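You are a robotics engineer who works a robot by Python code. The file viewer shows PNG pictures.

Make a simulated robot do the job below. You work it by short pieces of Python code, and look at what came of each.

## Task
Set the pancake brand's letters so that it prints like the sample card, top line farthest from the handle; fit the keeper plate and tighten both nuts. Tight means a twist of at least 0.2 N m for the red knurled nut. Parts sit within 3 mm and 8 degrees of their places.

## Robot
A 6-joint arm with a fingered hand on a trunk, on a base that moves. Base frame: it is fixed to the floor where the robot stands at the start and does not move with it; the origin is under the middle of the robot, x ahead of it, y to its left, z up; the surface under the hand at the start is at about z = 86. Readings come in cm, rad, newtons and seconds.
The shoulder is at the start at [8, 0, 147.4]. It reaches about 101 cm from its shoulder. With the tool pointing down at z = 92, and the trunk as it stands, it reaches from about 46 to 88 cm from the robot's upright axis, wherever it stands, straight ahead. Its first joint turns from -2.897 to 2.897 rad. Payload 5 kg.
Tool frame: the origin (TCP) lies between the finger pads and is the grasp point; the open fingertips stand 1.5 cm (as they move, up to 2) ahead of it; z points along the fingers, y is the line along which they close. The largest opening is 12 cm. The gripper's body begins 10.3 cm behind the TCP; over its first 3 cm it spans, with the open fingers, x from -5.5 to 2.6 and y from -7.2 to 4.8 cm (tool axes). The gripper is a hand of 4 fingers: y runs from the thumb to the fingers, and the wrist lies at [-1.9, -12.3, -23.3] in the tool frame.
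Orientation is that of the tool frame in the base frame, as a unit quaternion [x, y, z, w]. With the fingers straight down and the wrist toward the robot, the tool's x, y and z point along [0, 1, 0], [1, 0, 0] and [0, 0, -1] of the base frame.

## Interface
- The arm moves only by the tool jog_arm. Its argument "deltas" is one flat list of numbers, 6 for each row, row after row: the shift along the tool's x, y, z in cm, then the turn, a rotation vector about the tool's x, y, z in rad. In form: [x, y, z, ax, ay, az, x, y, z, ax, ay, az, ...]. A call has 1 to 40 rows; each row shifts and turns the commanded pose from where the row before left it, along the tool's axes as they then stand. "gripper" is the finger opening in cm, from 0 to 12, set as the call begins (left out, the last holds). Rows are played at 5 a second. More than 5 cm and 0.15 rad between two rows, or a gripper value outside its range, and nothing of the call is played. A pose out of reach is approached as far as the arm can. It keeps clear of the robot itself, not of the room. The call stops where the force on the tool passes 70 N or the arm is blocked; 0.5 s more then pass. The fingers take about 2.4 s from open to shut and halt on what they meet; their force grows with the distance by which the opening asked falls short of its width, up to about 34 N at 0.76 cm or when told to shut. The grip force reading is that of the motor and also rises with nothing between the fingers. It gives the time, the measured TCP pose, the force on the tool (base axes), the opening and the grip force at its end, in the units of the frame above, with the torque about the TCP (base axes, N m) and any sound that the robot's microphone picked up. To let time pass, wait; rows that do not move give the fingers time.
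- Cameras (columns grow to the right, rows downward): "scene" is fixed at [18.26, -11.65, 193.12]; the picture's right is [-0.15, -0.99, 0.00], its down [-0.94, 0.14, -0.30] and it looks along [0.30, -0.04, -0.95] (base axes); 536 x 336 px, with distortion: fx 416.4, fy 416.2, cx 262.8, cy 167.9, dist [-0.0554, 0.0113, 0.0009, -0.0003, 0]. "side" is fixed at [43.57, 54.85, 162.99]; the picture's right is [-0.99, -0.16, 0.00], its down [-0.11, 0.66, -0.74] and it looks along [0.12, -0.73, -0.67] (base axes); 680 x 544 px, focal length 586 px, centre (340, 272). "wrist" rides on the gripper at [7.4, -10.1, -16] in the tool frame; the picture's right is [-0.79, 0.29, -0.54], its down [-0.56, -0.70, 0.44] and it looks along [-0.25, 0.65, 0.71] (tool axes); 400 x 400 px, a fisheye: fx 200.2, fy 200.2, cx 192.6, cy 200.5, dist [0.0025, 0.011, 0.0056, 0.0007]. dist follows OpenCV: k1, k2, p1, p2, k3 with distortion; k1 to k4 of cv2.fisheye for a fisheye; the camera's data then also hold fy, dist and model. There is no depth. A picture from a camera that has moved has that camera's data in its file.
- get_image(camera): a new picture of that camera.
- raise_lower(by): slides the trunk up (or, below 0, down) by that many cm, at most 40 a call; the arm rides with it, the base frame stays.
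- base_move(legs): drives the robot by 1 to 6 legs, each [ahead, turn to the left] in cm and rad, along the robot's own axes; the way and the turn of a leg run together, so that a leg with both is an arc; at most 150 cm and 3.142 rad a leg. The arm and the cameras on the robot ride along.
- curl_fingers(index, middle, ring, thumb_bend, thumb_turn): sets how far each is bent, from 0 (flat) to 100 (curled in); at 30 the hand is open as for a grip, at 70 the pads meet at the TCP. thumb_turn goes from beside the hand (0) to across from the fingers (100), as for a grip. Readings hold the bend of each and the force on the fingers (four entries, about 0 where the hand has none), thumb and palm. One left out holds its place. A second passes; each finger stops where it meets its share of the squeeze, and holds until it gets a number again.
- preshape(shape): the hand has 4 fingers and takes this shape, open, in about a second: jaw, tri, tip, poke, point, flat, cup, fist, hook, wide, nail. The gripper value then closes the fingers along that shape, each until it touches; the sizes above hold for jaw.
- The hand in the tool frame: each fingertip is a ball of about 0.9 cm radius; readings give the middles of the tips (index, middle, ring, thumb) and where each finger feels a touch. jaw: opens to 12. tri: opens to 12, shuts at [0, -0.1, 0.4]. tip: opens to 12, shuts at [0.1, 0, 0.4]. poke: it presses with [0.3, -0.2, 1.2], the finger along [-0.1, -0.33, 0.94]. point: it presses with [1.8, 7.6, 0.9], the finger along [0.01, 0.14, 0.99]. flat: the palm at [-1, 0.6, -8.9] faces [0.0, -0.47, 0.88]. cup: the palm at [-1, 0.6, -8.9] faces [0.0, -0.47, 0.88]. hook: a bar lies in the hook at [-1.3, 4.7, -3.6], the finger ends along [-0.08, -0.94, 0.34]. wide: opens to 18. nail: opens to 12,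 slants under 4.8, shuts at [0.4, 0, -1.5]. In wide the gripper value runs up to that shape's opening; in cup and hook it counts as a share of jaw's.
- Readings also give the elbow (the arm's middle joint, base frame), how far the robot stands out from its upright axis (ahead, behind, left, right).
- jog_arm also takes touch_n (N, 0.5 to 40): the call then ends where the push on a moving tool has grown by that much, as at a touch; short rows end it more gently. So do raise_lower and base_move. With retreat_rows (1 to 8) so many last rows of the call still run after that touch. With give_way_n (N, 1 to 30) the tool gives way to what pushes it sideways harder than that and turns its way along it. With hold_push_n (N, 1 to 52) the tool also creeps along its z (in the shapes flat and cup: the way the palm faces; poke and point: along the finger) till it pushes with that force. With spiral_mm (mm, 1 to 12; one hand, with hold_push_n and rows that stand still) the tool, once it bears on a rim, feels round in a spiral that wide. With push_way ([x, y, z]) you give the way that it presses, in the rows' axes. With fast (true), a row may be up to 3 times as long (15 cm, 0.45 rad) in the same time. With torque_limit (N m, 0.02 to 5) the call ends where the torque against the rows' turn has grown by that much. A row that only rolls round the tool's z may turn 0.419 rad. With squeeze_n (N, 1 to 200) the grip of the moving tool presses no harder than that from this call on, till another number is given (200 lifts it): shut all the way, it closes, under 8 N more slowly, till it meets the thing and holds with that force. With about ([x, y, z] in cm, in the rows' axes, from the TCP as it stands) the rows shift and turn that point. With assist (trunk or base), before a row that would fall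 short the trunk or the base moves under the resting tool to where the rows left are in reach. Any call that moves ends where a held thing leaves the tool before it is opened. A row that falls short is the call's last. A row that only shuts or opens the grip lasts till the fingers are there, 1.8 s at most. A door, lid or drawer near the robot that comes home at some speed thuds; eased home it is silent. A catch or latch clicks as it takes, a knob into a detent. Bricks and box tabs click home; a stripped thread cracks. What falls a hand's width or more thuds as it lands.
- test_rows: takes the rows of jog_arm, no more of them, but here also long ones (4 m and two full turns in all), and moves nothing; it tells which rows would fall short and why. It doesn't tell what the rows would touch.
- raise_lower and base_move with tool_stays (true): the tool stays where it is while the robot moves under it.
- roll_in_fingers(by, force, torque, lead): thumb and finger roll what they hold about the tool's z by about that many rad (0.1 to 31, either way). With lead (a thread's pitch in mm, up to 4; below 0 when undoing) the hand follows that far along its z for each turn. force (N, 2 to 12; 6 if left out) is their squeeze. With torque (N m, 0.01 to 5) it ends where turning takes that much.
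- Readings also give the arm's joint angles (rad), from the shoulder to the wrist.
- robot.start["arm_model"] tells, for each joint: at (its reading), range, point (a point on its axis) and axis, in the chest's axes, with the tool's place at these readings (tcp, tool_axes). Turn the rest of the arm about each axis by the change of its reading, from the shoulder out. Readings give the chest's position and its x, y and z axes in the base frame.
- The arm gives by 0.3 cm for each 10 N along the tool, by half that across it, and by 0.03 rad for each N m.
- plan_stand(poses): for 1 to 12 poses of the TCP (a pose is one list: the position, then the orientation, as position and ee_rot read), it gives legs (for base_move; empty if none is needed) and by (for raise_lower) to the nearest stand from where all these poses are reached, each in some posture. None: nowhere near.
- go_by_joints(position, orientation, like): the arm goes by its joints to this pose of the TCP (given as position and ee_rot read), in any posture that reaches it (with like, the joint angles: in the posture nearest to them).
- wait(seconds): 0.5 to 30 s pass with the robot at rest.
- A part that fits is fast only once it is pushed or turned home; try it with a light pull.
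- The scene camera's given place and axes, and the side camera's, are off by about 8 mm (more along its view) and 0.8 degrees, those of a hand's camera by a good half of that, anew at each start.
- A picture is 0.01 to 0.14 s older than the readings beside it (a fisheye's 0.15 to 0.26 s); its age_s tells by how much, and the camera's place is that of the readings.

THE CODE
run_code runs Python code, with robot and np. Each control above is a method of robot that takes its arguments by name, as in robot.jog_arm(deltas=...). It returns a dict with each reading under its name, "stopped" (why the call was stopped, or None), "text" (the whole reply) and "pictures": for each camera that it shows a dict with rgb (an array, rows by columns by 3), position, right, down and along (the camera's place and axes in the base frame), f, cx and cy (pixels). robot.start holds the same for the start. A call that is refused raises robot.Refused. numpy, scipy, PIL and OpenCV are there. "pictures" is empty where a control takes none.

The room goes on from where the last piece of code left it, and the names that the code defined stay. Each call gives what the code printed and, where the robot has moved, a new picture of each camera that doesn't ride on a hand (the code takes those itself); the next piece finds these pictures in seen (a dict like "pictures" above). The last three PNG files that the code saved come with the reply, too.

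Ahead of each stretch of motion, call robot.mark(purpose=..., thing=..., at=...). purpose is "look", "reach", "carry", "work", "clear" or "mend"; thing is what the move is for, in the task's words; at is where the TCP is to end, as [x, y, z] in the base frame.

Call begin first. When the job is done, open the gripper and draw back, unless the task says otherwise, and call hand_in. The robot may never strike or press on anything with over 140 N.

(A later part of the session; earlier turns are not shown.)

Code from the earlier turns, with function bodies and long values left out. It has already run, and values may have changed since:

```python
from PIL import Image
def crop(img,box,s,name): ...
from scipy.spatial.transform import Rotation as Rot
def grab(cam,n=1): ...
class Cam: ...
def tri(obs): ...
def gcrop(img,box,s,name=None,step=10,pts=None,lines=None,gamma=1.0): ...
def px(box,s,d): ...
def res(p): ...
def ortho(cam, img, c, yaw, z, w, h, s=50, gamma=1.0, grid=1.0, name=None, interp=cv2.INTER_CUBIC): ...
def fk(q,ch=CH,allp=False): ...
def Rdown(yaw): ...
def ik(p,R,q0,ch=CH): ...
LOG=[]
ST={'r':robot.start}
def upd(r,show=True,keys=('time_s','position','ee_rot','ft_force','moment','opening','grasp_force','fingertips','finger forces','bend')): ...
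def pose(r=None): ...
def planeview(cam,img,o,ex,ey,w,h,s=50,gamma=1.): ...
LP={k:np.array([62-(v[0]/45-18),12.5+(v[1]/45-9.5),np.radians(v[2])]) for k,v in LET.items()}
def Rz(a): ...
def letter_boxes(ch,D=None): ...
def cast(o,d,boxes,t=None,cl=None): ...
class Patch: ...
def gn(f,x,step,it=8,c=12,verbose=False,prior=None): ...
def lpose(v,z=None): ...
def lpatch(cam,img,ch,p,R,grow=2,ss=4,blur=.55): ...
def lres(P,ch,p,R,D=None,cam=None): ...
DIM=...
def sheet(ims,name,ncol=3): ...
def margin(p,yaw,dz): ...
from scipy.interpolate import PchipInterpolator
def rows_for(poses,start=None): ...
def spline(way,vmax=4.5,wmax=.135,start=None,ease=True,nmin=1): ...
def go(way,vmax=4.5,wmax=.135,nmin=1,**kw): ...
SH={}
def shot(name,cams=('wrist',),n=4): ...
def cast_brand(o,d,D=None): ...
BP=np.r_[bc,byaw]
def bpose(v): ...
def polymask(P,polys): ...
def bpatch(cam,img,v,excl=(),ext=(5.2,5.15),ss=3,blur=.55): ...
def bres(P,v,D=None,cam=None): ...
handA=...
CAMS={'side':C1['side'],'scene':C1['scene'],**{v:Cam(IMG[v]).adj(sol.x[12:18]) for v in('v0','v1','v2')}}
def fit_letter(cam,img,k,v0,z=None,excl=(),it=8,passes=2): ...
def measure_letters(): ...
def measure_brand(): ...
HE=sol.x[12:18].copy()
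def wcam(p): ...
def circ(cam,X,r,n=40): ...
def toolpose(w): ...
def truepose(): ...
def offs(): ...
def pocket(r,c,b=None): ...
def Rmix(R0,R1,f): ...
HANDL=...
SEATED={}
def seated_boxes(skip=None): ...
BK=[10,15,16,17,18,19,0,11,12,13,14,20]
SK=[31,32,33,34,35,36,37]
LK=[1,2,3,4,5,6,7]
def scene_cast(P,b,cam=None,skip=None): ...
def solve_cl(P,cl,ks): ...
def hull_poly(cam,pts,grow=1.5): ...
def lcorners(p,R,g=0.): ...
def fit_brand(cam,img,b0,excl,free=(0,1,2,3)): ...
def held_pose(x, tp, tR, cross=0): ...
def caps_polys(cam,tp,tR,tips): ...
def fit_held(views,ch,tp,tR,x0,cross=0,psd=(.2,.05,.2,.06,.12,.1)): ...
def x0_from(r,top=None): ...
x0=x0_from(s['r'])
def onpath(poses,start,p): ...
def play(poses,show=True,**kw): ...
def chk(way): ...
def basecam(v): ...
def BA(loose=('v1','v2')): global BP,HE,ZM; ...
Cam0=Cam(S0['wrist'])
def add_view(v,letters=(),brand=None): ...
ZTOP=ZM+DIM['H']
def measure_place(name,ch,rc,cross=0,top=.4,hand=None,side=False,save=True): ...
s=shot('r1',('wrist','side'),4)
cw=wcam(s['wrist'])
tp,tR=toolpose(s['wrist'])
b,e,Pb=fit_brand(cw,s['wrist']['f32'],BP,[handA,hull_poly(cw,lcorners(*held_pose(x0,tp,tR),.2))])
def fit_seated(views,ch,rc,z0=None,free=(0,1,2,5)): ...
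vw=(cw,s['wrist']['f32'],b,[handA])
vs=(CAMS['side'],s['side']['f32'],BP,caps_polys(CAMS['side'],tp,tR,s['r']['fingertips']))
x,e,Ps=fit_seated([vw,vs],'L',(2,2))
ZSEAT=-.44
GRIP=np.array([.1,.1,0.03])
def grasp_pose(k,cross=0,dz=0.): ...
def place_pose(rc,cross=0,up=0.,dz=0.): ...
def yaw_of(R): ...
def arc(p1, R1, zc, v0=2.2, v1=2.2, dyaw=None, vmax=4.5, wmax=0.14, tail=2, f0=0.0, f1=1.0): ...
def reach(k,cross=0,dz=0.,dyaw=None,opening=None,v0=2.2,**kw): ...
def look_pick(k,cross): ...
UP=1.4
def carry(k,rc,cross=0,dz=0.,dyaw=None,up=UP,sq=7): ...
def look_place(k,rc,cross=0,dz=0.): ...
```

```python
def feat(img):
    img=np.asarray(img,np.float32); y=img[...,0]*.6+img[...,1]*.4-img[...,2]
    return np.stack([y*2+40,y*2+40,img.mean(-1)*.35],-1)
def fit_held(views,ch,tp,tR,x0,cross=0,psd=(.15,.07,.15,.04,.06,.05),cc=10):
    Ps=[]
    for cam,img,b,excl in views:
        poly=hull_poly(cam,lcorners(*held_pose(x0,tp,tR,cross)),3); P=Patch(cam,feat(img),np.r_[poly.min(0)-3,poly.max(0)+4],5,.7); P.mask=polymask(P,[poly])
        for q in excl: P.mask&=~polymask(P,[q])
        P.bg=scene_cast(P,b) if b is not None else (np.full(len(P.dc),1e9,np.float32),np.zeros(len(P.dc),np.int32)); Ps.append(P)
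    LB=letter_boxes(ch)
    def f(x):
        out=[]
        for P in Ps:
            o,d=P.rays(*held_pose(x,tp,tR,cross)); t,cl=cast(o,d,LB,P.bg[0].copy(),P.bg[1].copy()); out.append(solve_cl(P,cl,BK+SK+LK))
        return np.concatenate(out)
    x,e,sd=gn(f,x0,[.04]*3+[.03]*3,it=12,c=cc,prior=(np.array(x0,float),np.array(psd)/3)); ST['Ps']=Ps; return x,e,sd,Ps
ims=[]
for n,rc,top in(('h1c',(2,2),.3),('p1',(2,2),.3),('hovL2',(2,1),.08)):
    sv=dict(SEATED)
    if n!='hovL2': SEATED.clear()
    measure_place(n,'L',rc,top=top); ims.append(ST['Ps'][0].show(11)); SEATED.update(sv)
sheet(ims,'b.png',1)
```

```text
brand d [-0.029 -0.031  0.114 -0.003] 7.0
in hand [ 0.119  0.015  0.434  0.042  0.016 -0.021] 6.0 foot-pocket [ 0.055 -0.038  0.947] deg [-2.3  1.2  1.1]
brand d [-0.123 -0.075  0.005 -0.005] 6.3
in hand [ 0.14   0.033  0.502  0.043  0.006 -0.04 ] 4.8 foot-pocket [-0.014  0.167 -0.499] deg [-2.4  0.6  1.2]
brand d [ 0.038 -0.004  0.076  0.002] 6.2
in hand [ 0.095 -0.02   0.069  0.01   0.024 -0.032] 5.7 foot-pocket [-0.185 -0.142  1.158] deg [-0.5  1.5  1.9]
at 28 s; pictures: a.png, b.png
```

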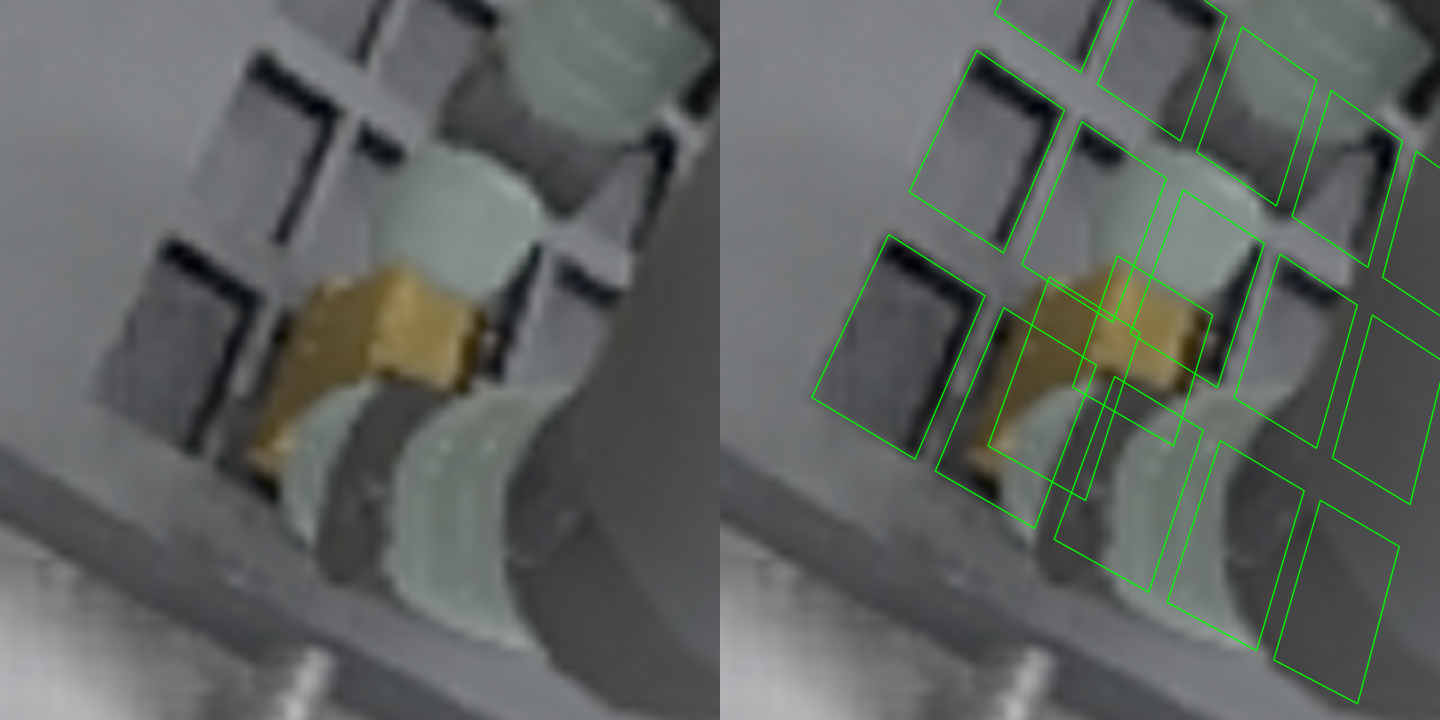

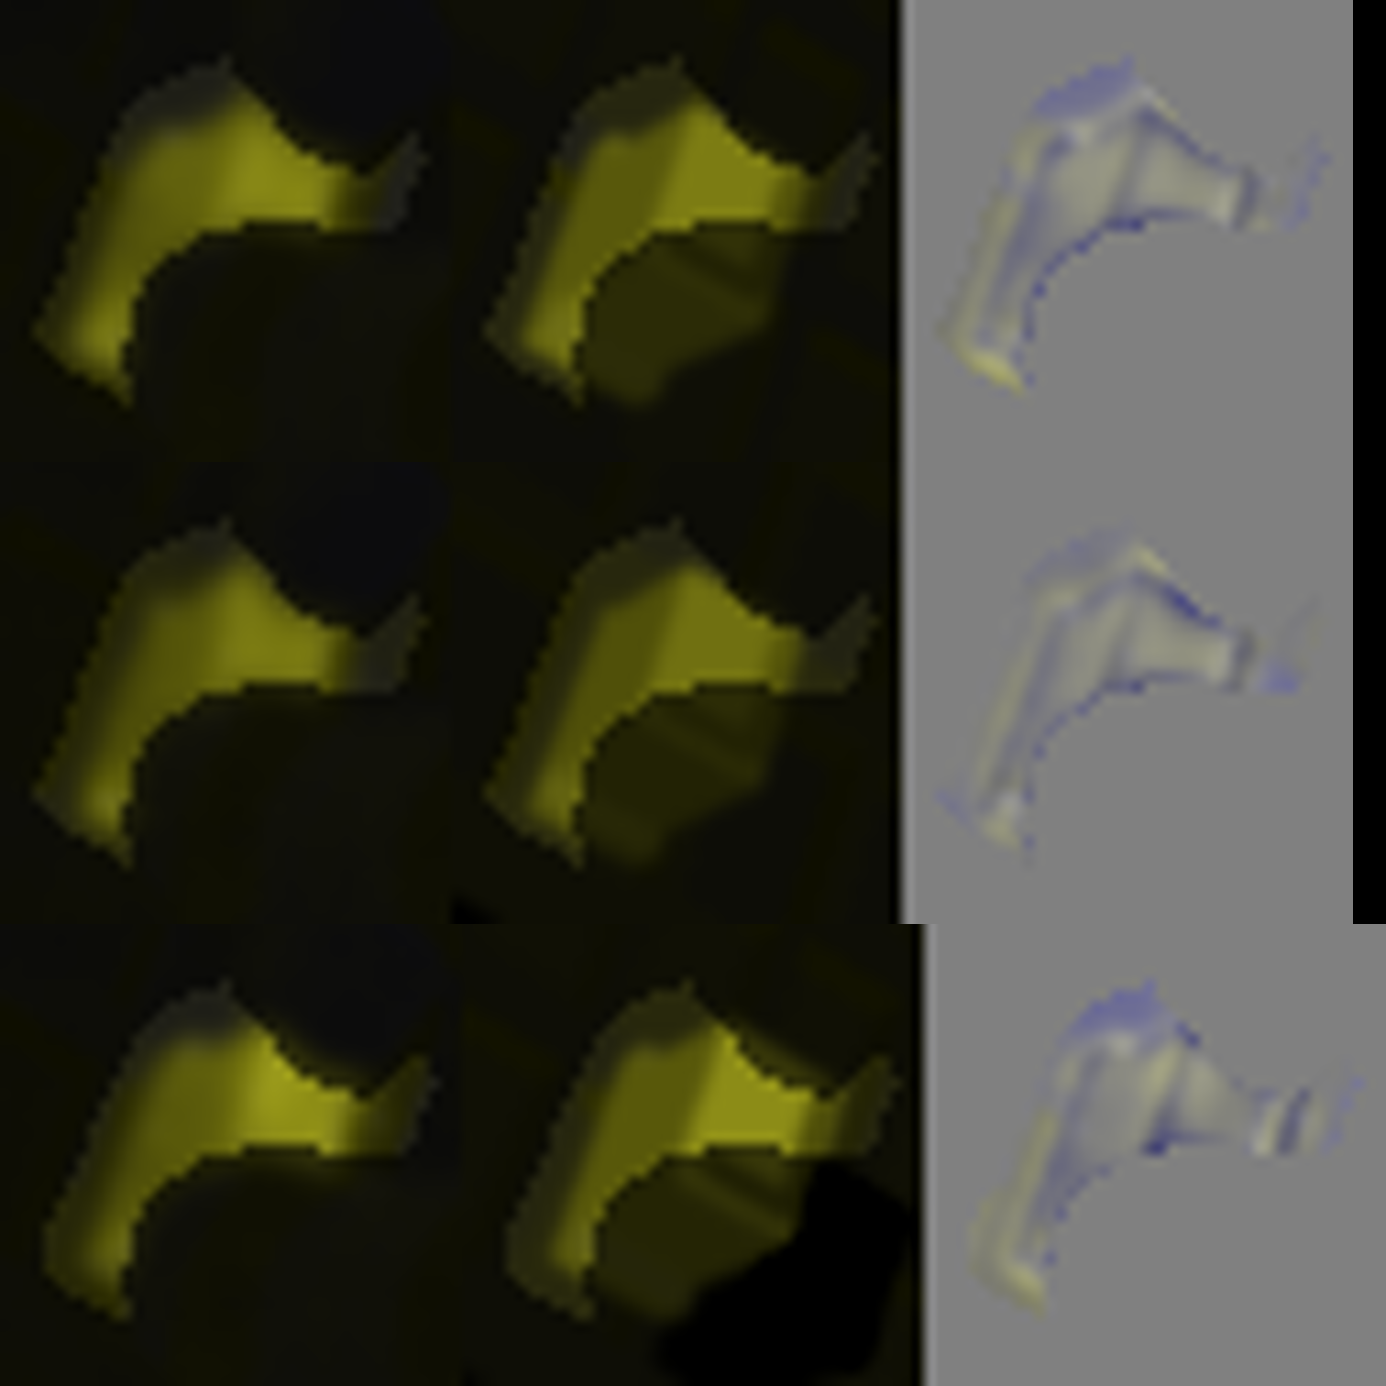

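```python
def measure_place(name,ch,rc,cross=0,top=.1,hand=None,save=True,zexp=None):
    s=SH[name]; hand=hand or (HANDL if not cross else HANDC); tp,tR=toolpose(s['wrist']); cw=wcam(s['wrist']); x0=x0_from(s['r'],top)
    ex=hand+[hull_poly(cw,lcorners(*held_pose(x0,tp,tR,cross),.2))]
    b0=BP.copy(); 
    if zexp is not None: b0[:3]+=zexp
    b,e,Pb=fit_brand(cw,s['wrist']['f32'],b0,ex); print('brand d',np.round(b-BP,3),round(e,1),'expected',None if zexp is None else np.round(zexp,2))
    if zexp is not None:
        z=.45*b[2]+.55*b0[2]; v=pocket(1,1,b)[0]-cw.pos; b[:3]+=v/v[2]*(z-b[2]); b,e,Pb=fit_brand(cw,s['wrist']['f32'],b,ex,free=(0,1,3)); print('brand d',np.round(b-BP,3),round(e,1))
    x,e,sd,Ps=fit_held([(cw,s['wrist']['f32'],b,hand)],ch,tp,tR,x0,cross); pl,Rl=held_pose(x,tp,tR,cross); pk,Rk=pocket(*rc,b)
    d=Rk.T@(pl-pk); a=Rot.from_matrix(Rk.T@Rl).as_rotvec()
    print('in hand',np.round(x,3),round(e,1),'foot-pocket',np.round(d,3),'deg',np.round(np.degrees(a),1))
    if zexp is not None: print('by kinematics',np.round(Rk.T@(pl-zexp-pocket(*rc)[0]),3))
    if save:
        E=[]
        for z,l in((DIM['H'],DIM['l']/2),(0,1.2)):
            E.append(cw.proj(np.array([[-.7,-l,z],[.7,-l,z],[.7,l,z],[-.7,l,z],[-.7,-l,z]])@Rl.T+pl))
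        for rr in range(3):
            for cc in range(5):
                if (rr,cc) in SEATED: continue
                q,_=pocket(rr,cc,b); E.append(cw.proj(np.array([[-.75,-1.25,0],[.75,-1.25,0],[.75,1.25,0],[-.75,1.25,0],[-.75,-1.25,0]])@Rk.T+q))
        a1=gcrop(s['wrist']['f32'],(145,205,225,285),7,gamma=.6,step=0); a2=gcrop(s['wrist']['f32'],(145,205,225,285),7,gamma=.6,step=0,lines=E)
        Image.fromarray(np.hstack([a1,a2])).save('a.png')
    return d,a,x,b
def look_place(k,rc,cross=0,dz=0.):
    s=SH['hov'+k]; z=toolpose(s['wrist'])[0]-(2*ST['cmd'][0]+pose(s['r'])[0])/3
    ST['m']=measure_place('hov'+k,k[0],rc,cross,top=GRIP[2]+dz+.05,zexp=z)
def seat(k,rc,d=None,extra=.3,touch=3,yawf=.7):
    m=ST['m']; d=m[0] if d is None else np.array(d); p0,R0=ST['cmd']; Rk=pocket(*rc)[1]
    R=Rz(-m[1][2]*yawf)@R0; p=p0-Rk@np.array([d[0],d[1],0])+(R0-R)@GRIP; D=d[2]-ZSEAT+extra
    zs=np.r_[np.arange(.25,D-.55,.3),np.linspace(D-.45,D,3)]
    r=play([(p-[0,0,z],R) for z in zs],touch_n=touch); print('went down',round(p0[2]-r['position'][2],2),'expected',round(D-extra,2)); return r
def release(k,rc,opening=3.0,check=True):
    robot.mark(purpose='clear',thing='letter '+k[0],at=[float(v) for v in ST['cmd'][0]])
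    s0=shot('seat'+k); r=play([ST['cmd']],gripper=opening); s=shot('rel'+k,('wrist','side'))
    cw=wcam(s['wrist']); tp,tR=toolpose(s['wrist'])
    b,e,Pb=fit_brand(cw,s['wrist']['f32'],BP,[handA,hull_poly(cw,lcorners(pocket(*rc)[0]+[0,0,ZSEAT],pocket(*rc)[1],.3))])
    x,e,Ps=fit_seated([(cw,s['wrist']['f32'],b,[handA])],k[0],rc,free=(0,1,5)); print('seated fit',np.round(x,2),round(e,1),'brand d',np.round(b-BP,2))
    SEATED[rc]=k[0]
    Image.fromarray(np.hstack([gcrop(q['wrist']['f32'],(145,205,225,285),7,gamma=.6,step=0) for q in(s0,s)])).save('b.png')
look_place('L2',(2,1)); r=seat('L2',(2,1))
```

```text
brand d [-0.008  0.037  0.162  0.003] 6.2 expected [0.03 0.08 0.29]
brand d [-0.047  0.075  0.232  0.002] 6.3
in hand [ 0.086 -0.009  0.089  0.01   0.024 -0.035] 5.7 foot-pocket [-0.127 -0.024  0.981] deg [-0.4  1.5  2. ]
by kinematics [-0.092 -0.104  0.924]
t 29.8 stop: stopped in row 7: the force on the tool changed by as much as was asked; the commanded pose now lies on the row's line, as far along as the tool got | pos [60.38, -15.88, 90.64] err [0.03 0.24 0.51] [-0.    -0.003  0.002] rows 7
   F [0.5, -0.3, 0.4] open 1.35 ff [6.4, 0.0, 0.0, 0.0, 6.1, 0.0] touch [[0.23, 0.95, 0.42], None, None, [0.02, -0.93, 0.45]] tips [0.21, 1.51, 0.48] [0.05, -1.7, 0.3] chest 147.34 []
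went down 1.21 expected 1.42
at 30 s; pictures: scene, side, a.png
```

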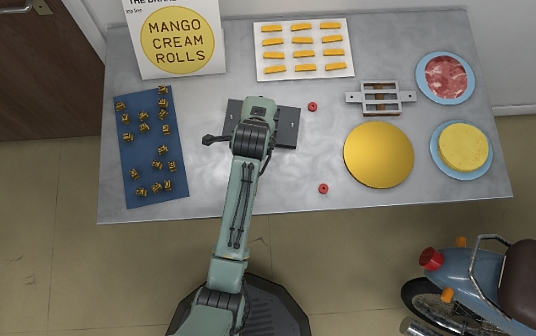

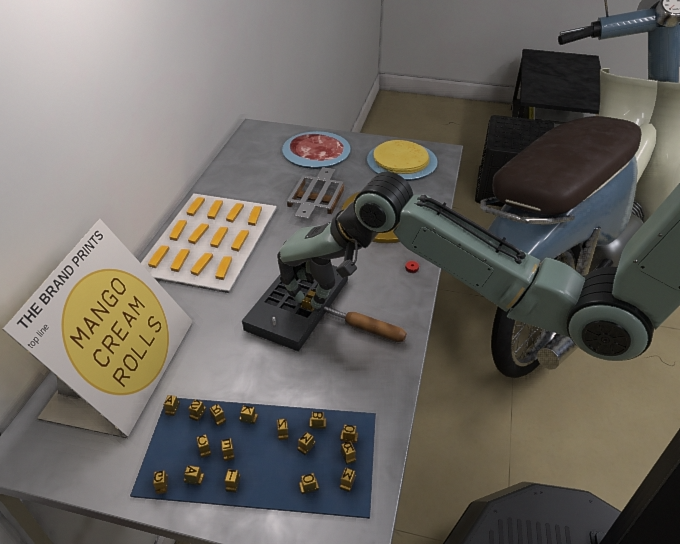

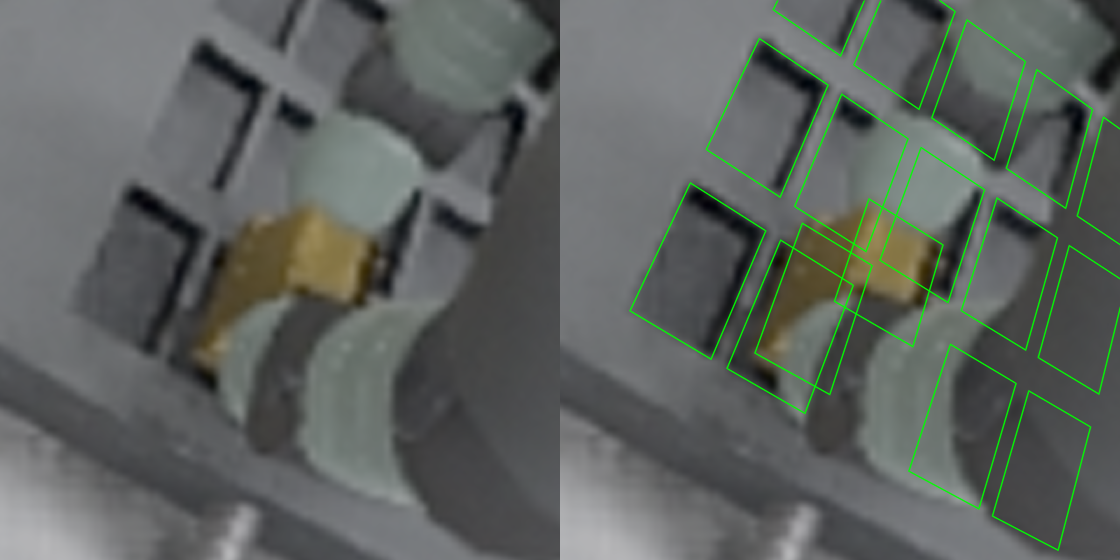

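```python
release('L2',(2,1))
uv=CAMS['side'].proj(pocket(1,2)[0]);gcrop(SH['relL2']['side']['f32'],(int(uv[0])-45,int(uv[1])-35,int(uv[0])+45,int(uv[1])+30),10,'a.png',gamma=.7,step=0)
print([ (l['position'],l['chest position'],l['robot x, y, heading']) for l in LOG[-4:]], toolpose(SH['relL2']['wrist'])[0], ST['cmd'][0])
```

```text
t 31.4 stop: None | pos [60.4, -16.04, 90.52] err [ 0.05  0.08 -0.12] [-0.    -0.003  0.002] rows 1
   F [-0.01, 0.19, 0.15] open 3.0 ff [0.0, 0.0, 0.0, 0.0, 0.0, 0.1] touch None tips [0.11, 2.37, 0.44] [0.01, -2.47, 0.36] chest 147.34 []
seated fit [ 0.04  0.05 -0.44  0.    0.    0.03] 6.7 brand d [-0.07  0.08  0.15 -0.  ]
[([75.89, 13.06, 89.21], [0.07, 0.01, 147.36], [0.27, 0.62, 0.001]), ([60.47, -15.86, 91.92], [0.02, 0.02, 147.34], [0.27, 0.62, 0.001]), ([60.38, -15.88, 90.64], [0.0, 0.06, 147.34], [0.27, 0.62, 0.001]), ([60.4, -16.04, 90.52], [0.03, 0.04, 147.34], [0.27, 0.62, 0.001])] [ 60.40082576 -16.06195451  90.67791068] [ 60.35052718 -16.11549981  90.64      ]
at 31 s; pictures: scene, side, b.png, a.png
```

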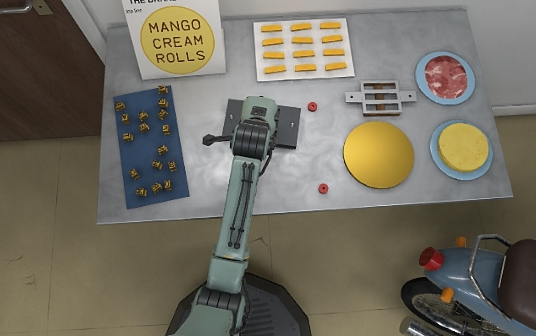

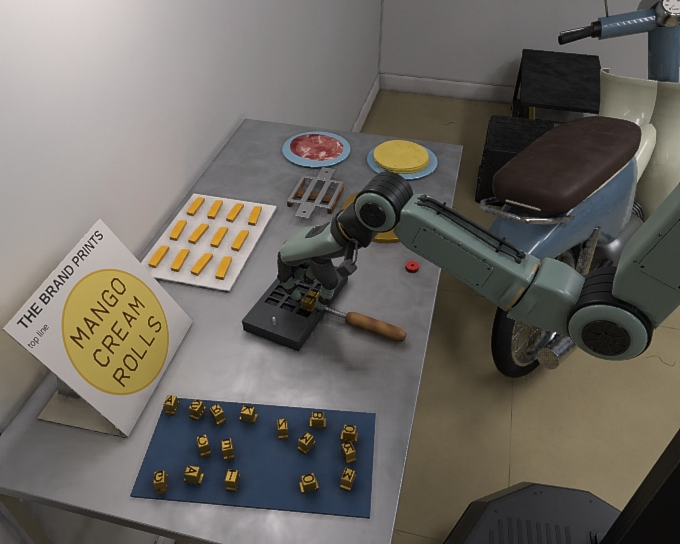

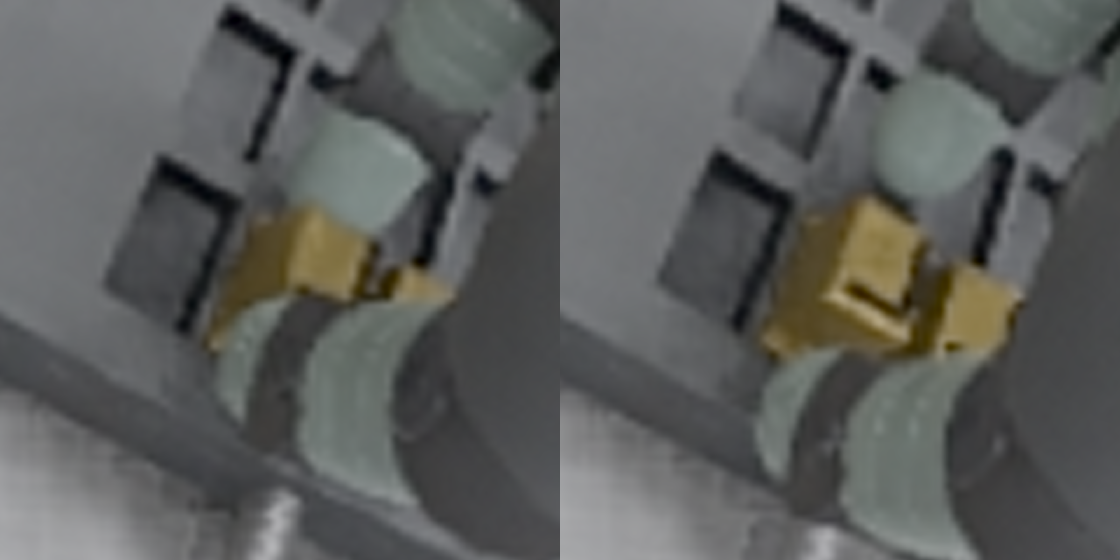

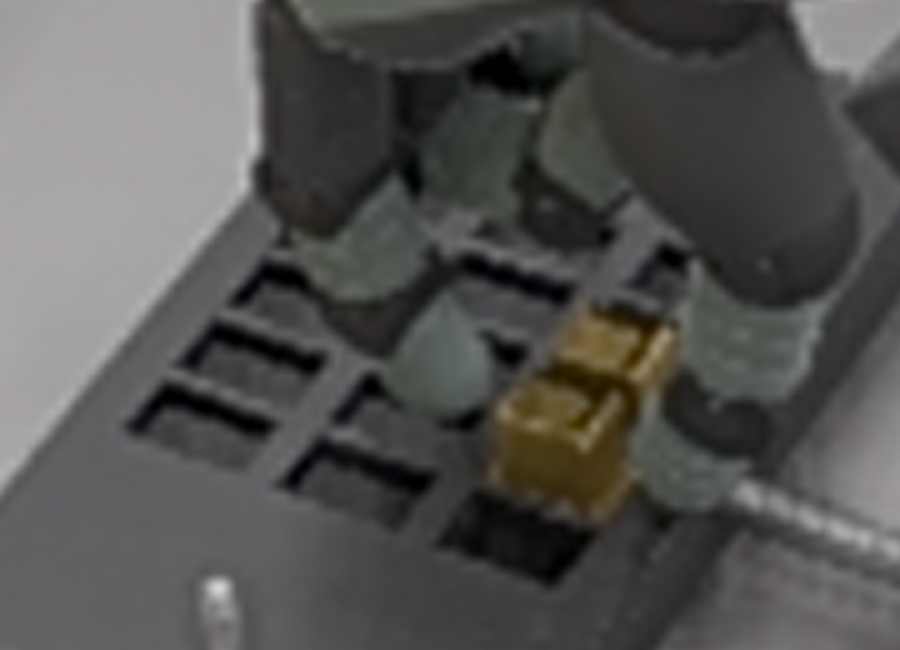

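```python
LP['S'][2]=np.radians(-101.7+180)
def fix_pick(q,da,tol=.17):
    d=q[:2]-GRIP[:2]
    if np.abs(d).max()>tol or abs(da)>np.radians(5):
        p,R=ST['cmd']; R2=Rz(da*.8)@R; play([(p+R@np.r_[d,0]*.9,R2)]); print('corrected',np.round(d,2))
o=reach('S')
if o is not None and np.abs(o[0][:2]-GRIP[:2]).max()<.4:
    fix_pick(*o); carry('S',(2,0))
```

```text
t 35.7 stop: None | pos [73.0, 7.36, 89.09] err [-0.13  0.03 -0.06] [-0.002  0.     0.002] rows 20
   F [-0.02, 0.13, 0.03] open 3.0 ff [0.0, 0.0, 0.0, 0.0, 0.1, 0.0] touch None tips [0.11, 2.37, 0.44] [0.01, -2.47, 0.36] chest 147.34 []
letter in tool [0.09 0.07 0.03] yaw 1.4 rms 8.5 cam-cmd [-0.18 -0.01  0.  ]
t 37.2 stop: None | pos [72.98, 7.36, 89.07] err [-0.15  0.03 -0.08] [-0.002  0.002  0.002] rows 1
   F [0.14, 0.23, 0.26] open 1.52 ff [6.1, 0.0, 0.0, 0.0, 6.1, 0.0] touch [[0.15, 0.72, 0.47], None, None, [0.02, -0.98, 0.31]] tips [0.27, 1.36, 0.47] [0.0, -1.79, 0.3] chest 147.34 []
t 41.4 stop: None | pos [61.02, -14.2, 91.76] err [ 0.14  0.06 -0.09] [ 0.003 -0.     0.006] rows 20
   F [0.1, 0.34, -1.23] open 1.37 ff [6.2, 0.0, 0.0, 0.0, 6.3, 0.1] touch [[0.25, 0.81, 0.57], None, None, [0.12, -1.07, 0.34]] tips [0.23, 1.45, 0.55] [0.09, -1.73, 0.37] chest 147.34 []
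brand d [ 0.101 -0.019  0.057  0.   ] 6.4 expected [ 0.14 -0.01 -0.02]
brand d [ 0.122 -0.043  0.012 -0.001] 6.5
in hand [ 0.176 -0.059  0.069  0.009  0.023 -0.002] 6.6 foot-pocket [-0.198 -0.129  0.854] deg [-0.5  1.5  0.3]
by kinematics [-0.166 -0.139  0.891]
at 41 s; pictures: scene, side, a.png
```

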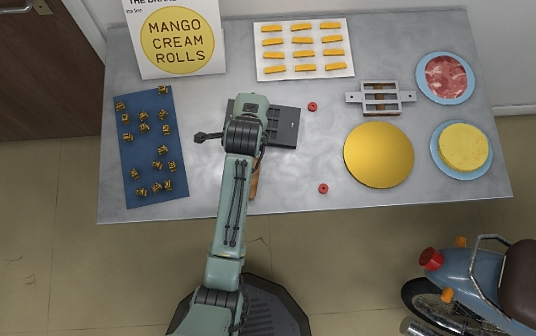

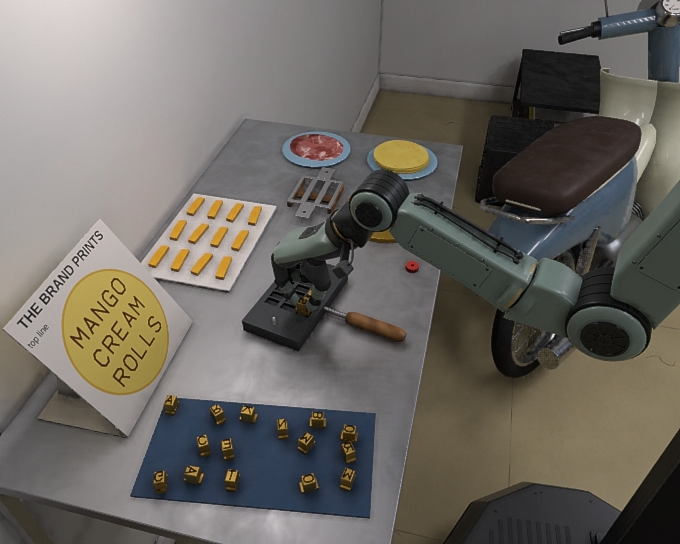

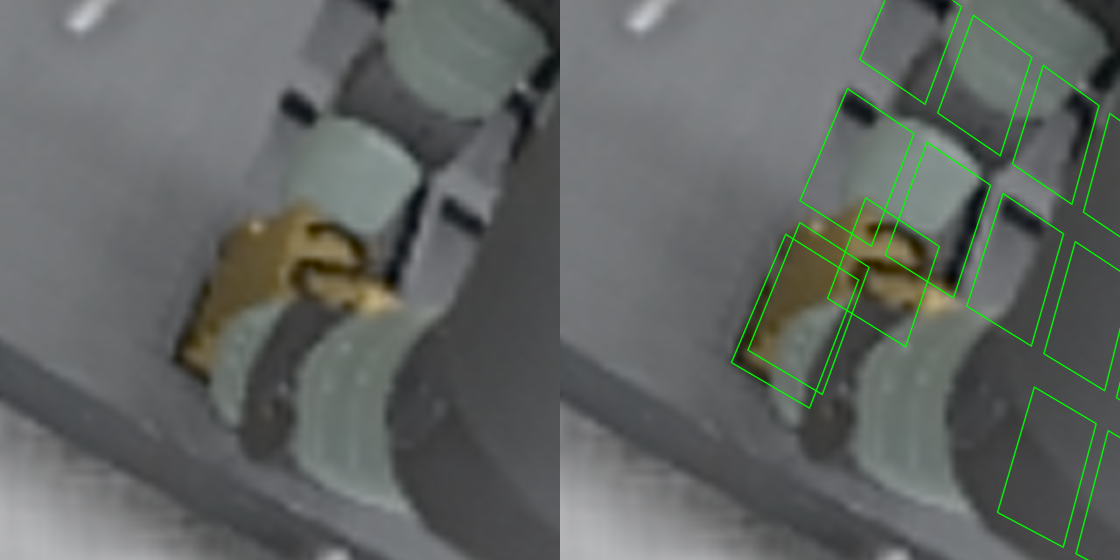

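```python
def finish(k,rc,bias=(-.08,0),opening=3.0,zmax=90.75,gain=.9):
    d=ST['m'][0].copy(); d[:2]=(d[:2]-bias)*gain
    r=seat(k,rc,d)
    if r['position'][2]<zmax:
        a=np.array(r['position']); release(k,rc,opening); print('hand moved on release',np.round(pocket(*rc)[1].T@(pose()[0]-a),2)); return True
    print('NOT DOWN'); return False
finish('S',(2,0))
```

```text
t 43.4 stop: stopped in row 6: the force on the tool changed by as much as was asked; the commanded pose now lies on the row's line, as far along as the tool got | pos [60.95, -14.3, 90.47] err [-0.01  0.1   0.21] [ 0.003 -0.    -0.003] rows 6
   F [-0.5, 0.7, 0.8] open 1.36 ff [6.5, 0.0, 0.1, 0.1, 6.5, 0.0] touch [[0.24, 0.82, 0.53], None, None, [0.03, -1.05, 0.32]] tips [0.23, 1.45, 0.55] [0.09, -1.73, 0.37] chest 147.34 []
went down 1.38 expected 1.29
t 45.1 stop: None | pos [60.98, -14.3, 90.43] err [ 0.02  0.1  -0.04] [ 0.003 -0.    -0.003] rows 1
   F [-0.16, 0.04, 0.27] open 2.92 ff [0.0, 0.0, 0.0, 0.0, 0.1, 0.1] touch None tips [0.11, 2.31, 0.51] [0.02, -2.5, 0.24] chest 147.34 []
seated fit [ 0.08 -0.18 -0.44  0.    0.    0.02] 5.7 brand d [ 0.34 -0.18 -0.31 -0.01]
hand moved on release [-0.01  0.03 -0.04]
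at 45 s; pictures: scene, side, b.png
```

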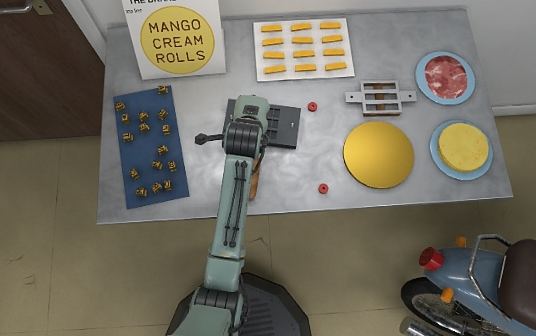

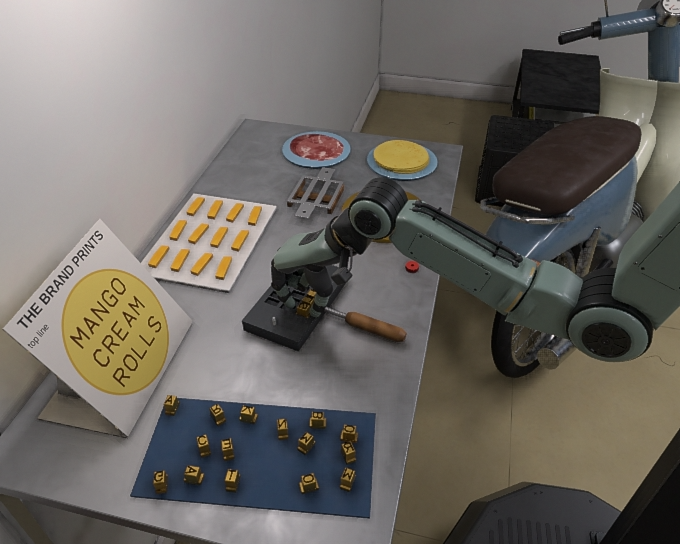

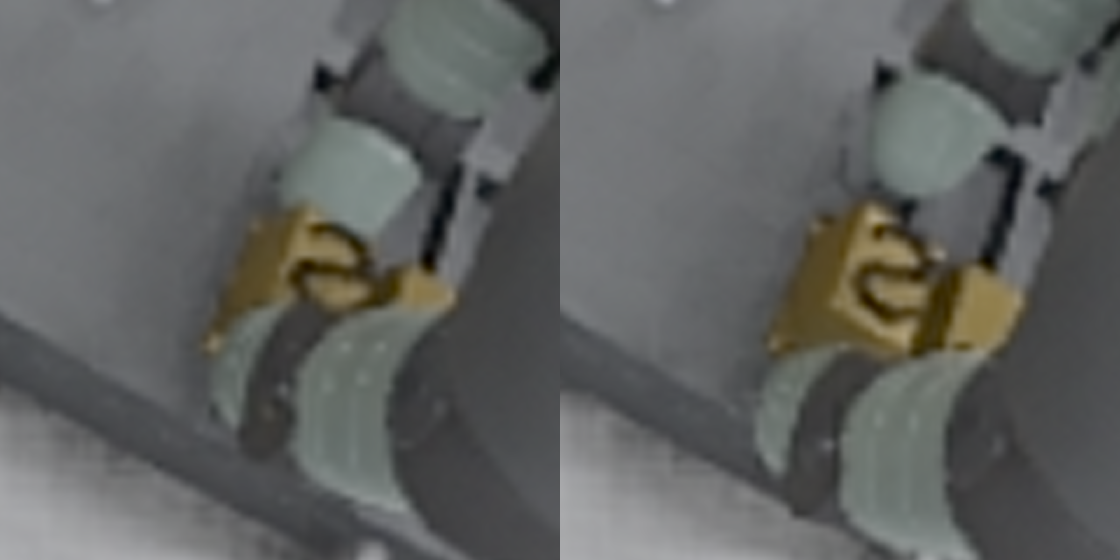

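```python
def hand_polys(r):
    c=Cam0.adj(HE); t=np.array(r['fingertips']); ref=[np.array([.23,1.62,.48]),np.array([-.05,-1.65,.38])]
    return [ (np.array(q)+(c.proj(t[i])-c.proj(f))).tolist() for q,i,f in zip(HANDL,(0,3),ref)]
def fit_brand(cam,img,b0,excl,free=(0,1,2,3),psd=(.1,.1,.1,.004),ext=(5.2,5.15)):
    P=bpatch(cam,img,b0,excl,ext); free=list(free); st=np.array([.04,.04,.04,.005])
    def f(x):
        b=np.array(b0,float); b[free]=x; return solve_cl(P,scene_cast(P,b)[1],BK+SK)
    x,e,sd=gn(f,np.array(b0)[free],st[free],it=8,c=7,prior=(np.array(b0)[free],np.array(psd)[free]/5)); b=np.array(b0,float); b[free]=x; return b,e,P
def measure_place(name,ch,rc,cross=0,top=.1,save=True,zexp=None):
    s=SH[name]; hand=hand_polys(s['r']); tp,tR=toolpose(s['wrist']); cw=wcam(s['wrist']); x0=x0_from(s['r'],top)
    ex=hand+[hull_poly(cw,lcorners(*held_pose(x0,tp,tR,cross),.2))]
    b0=BP.copy(); b0[:3]+=zexp
    b,e,Pb=fit_brand(cw,s['wrist']['f32'],b0,ex); print('brand d',np.round(b-BP,3),round(e,1),'expected',np.round(zexp,2))
    x,e,sd,Ps=fit_held([(cw,s['wrist']['f32'],b,hand)],ch,tp,tR,x0,cross); pl,Rl=held_pose(x,tp,tR,cross); pk,Rk=pocket(*rc,b)
    d=Rk.T@(pl-pk); a=Rot.from_matrix(Rk.T@Rl).as_rotvec()
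    print('in hand',np.round(x,3),round(e,1),'foot-pocket',np.round(d,3),'deg',np.round(np.degrees(a),1),'by kinematics',np.round(Rk.T@(pl-zexp-pocket(*rc)[0]),3))
    if save:
        E=[]
        for z,l in((DIM['H'],DIM['l']/2),(0,1.2)):
            E.append(cw.proj(np.array([[-.7,-l,z],[.7,-l,z],[.7,l,z],[-.7,l,z],[-.7,-l,z]])@Rl.T+pl))
        for rr in range(3):
            for cc in range(5):
                if (rr,cc) in SEATED: continue
                q,_=pocket(rr,cc,b); E.append(cw.proj(np.array([[-.75,-1.25,0],[.75,-1.25,0],[.75,1.25,0],[-.75,1.25,0],[-.75,-1.25,0]])@Rk.T+q))
        a1=gcrop(s['wrist']['f32'],(145,205,225,285),7,gamma=.6,step=0); a2=gcrop(s['wrist']['f32'],(145,205,225,285),7,gamma=.6,step=0,lines=E)
        Image.fromarray(np.hstack([a1,a2])).save('a.png')
    return d,a,x,b
def look_pick(k,cross):
    s=shot('pick'+k); tp,tR=toolpose(s['wrist']); pc,Rc=ST['cmd']; cw=wcam(s['wrist']); cw.pos=cw.pos+[0,0,pc[2]-tp[2]]; tp[2]=pc[2]
    x,e,P=fit_letter(cw,s['wrist']['f32'],k,LP[k],excl=hand_polys(s['r']))
    q=tR.T@(np.array([x[0],x[1],ZTOP])-tp); da=(x[2]+cross*np.pi/2-yaw_of(tR)+np.pi)%(2*np.pi)-np.pi
    print('letter in tool',np.round(q,2),'yaw',round(np.degrees(da),1),'rms',round(e,1),'cam-cmd',np.round(tp-pc,2))
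    gcrop(s['wrist']['f32'],(150,205,230,285),6,'c.png',gamma=.7,step=0); return q,da
def release(k,rc,opening=3.0):
    robot.mark(purpose='clear',thing='letter '+k[0],at=[float(v) for v in ST['cmd'][0]])
    s0=shot('seat'+k); r=play([ST['cmd']],gripper=opening); s=shot('rel'+k,('wrist','side')); SEATED[rc]=k[0]
    Image.fromarray(np.hstack([gcrop(q['wrist']['f32'],(145,205,225,285),7,gamma=.6,step=0) for q in(s0,s)])).save('b.png')
def rise(h=2.0,thing='letter'):
    p,R=ST['cmd']; robot.mark(purpose='clear',thing=thing,at=[float(v) for v in p+[0,0,h]]); play([(p+[0,0,h*.4],R),(p+[0,0,h],R)],show=False)
GRIP=np.array([.1,.04,.03])
rise(); o=reach('G',-1,opening=2.3,v0=0)
uv=CAMS['side'].proj(pose()[0]);gcrop(grab('side',4)['f32'],(int(uv[0])-45,int(uv[1])-45,int(uv[0])+45,int(uv[1])+25),10,'a.png',gamma=.7,step=0)
```

```text
t 48.9 stop: None | pos [74.13, 19.41, 89.06] err [ 0.05  0.15 -0.09] [-0.002  0.001  0.003] rows 14
   F [-0.18, 0.57, -0.23] open 2.22 ff [0.0, 0.0, 0.1, 0.0, 0.1, 0.0] touch None tips [0.12, 2.03, 0.52] [0.05, -2.22, 0.42] chest 147.34 []
letter in tool [0.01 0.06 0.03] yaw 1.5 rms 8.0 cam-cmd [-0.17  0.12  0.  ]
at 49 s; pictures: scene, side, c.png, a.png
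```

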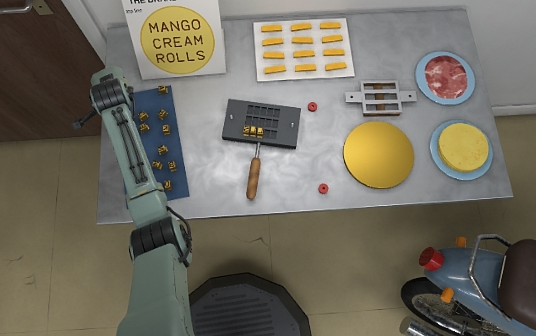

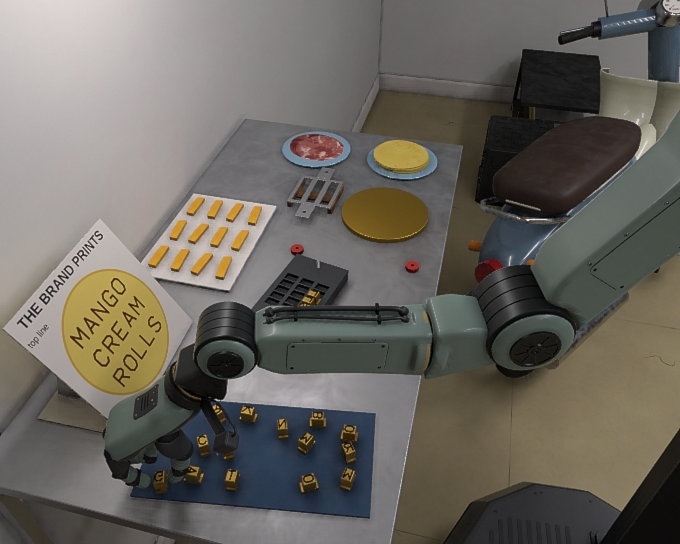

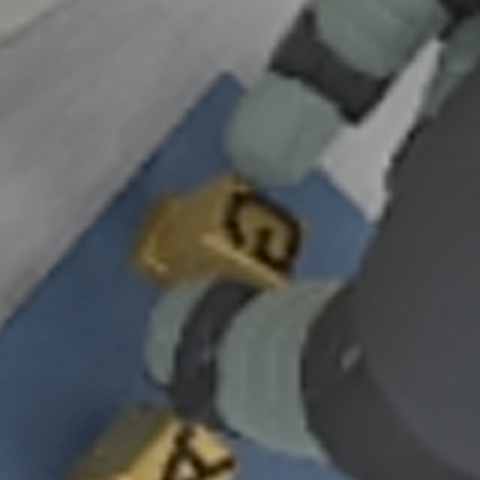

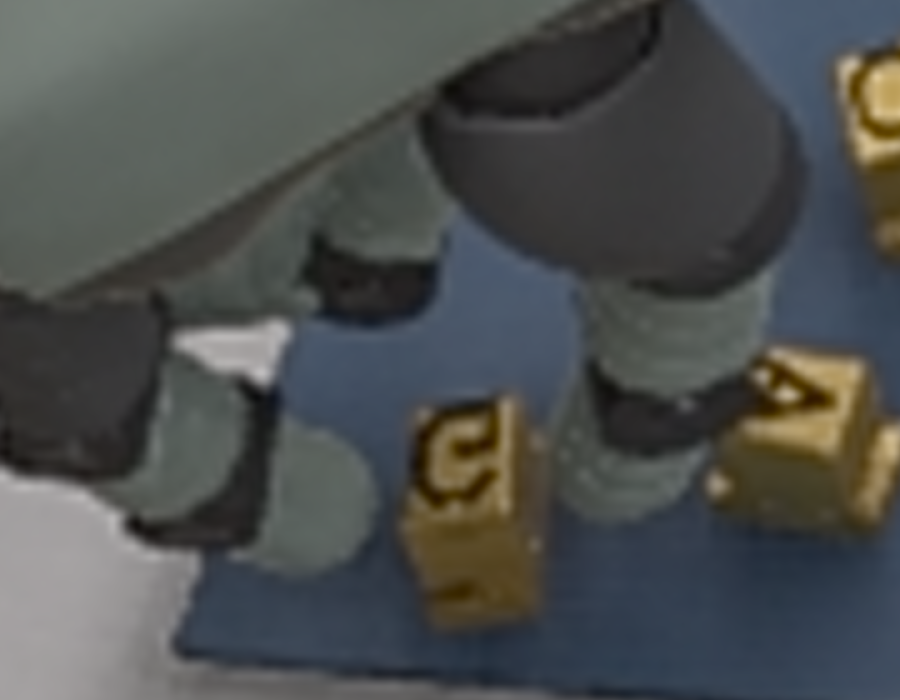

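```python
carry('G',(0,1),-1)
```

```text
t 50.2 stop: None | pos [74.13, 19.4, 89.03] err [ 0.05  0.14 -0.12] [-0.002  0.001  0.003] rows 1
   F [0.08, -0.14, 0.23] open 1.34 ff [5.9, 0.1, 0.0, 0.1, 5.8, 0.0] touch [[0.15, 0.66, 0.38], None, None, [0.01, -0.68, 0.25]] tips [0.26, 1.41, 0.52] [0.0, -1.5, 0.3] chest 147.34 []
t 55.2 stop: None | pos [66.4, -17.59, 91.92] err [-0.14  0.09  0.07] [-0.004 -0.001  0.   ] rows 24
   F [-0.21, -0.22, -1.18] open 1.34 ff [5.9, 0.0, 0.0, 0.0, 5.9, 0.1] touch [[0.19, 0.74, 0.39], None, None, [-0.01, -0.71, 0.24]] tips [0.26, 1.41, 0.52] [0.0, -1.5, 0.3] chest 147.34 []
brand d [ 0.073 -0.011  0.178 -0.005] 9.8 expected [0.03 0.1  0.12]
in hand [ 0.043  0.046  0.006  0.052  0.024 -0.023] 8.2 foot-pocket [-0.223 -0.137  0.949] deg [1.5 2.8 1.6] by kinematics [-0.111 -0.057  1.009]
at 55 s; pictures: scene, side, a.png
```

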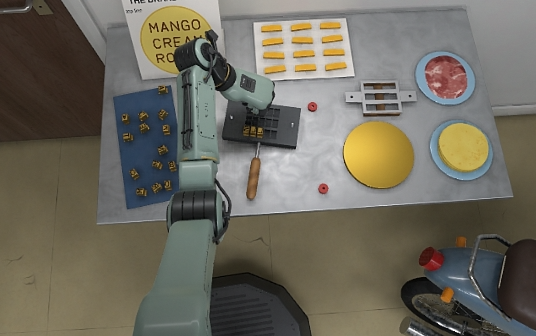

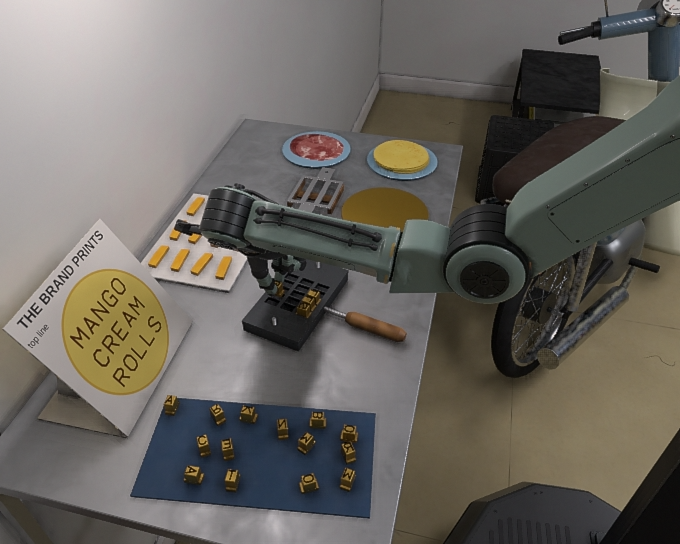

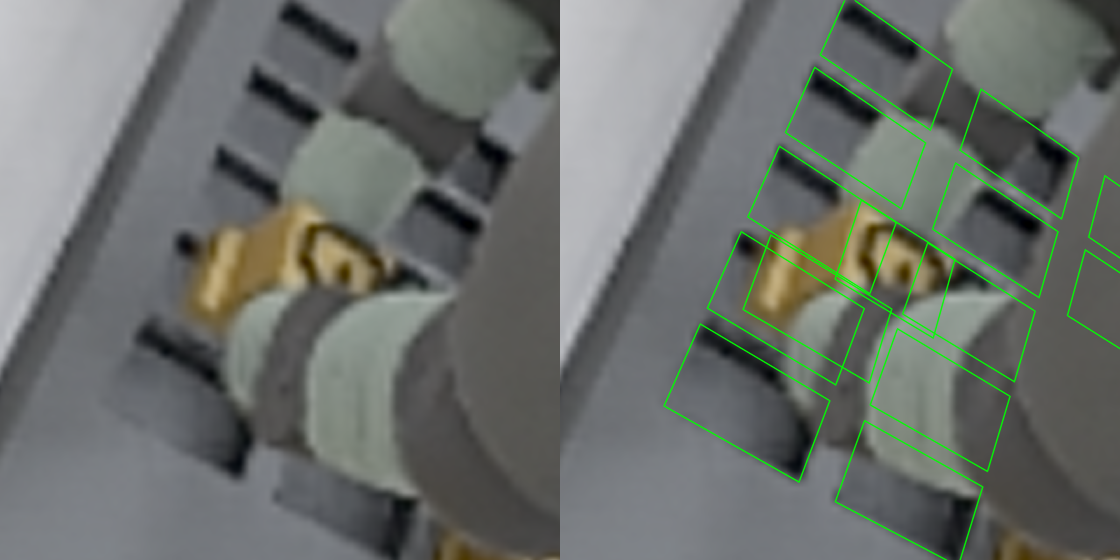

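```python
finish('G',(0,1),bias=(-.05,-.02),opening=2.5)
```

```text
t 57.3 stop: stopped in row 6: the force on the tool changed by as much as was asked; the commanded pose now lies on the row's line, as far along as the tool got | pos [66.66, -17.75, 90.35] err [0.06 0.11 0.18] [-0.004  0.001  0.003] rows 6
   F [-1.0, -0.2, 1.1] open 1.36 ff [6.2, 0.0, 0.0, 0.0, 5.8, 0.0] touch [[0.2, 0.71, 0.45], None, None, [0.04, -0.7, 0.29]] tips [0.22, 1.38, 0.45] [0.0, -1.5, 0.3] chest 147.34 []
went down 1.5 expected 1.39
t 58.8 stop: None | pos [66.66, -17.75, 90.31] err [ 0.06  0.11 -0.04] [-0.004  0.001  0.003] rows 1
   F [0.21, -0.11, 0.48] open 2.69 ff [0.1, 0.0, 0.1, 0.0, 0.1, 0.1] touch None tips [0.1, 2.03, 0.48] [0.08, -2.23, 0.32] chest 147.34 []
hand moved on release [ 0.    0.   -0.04]
at 59 s; pictures: scene, side, b.png
```

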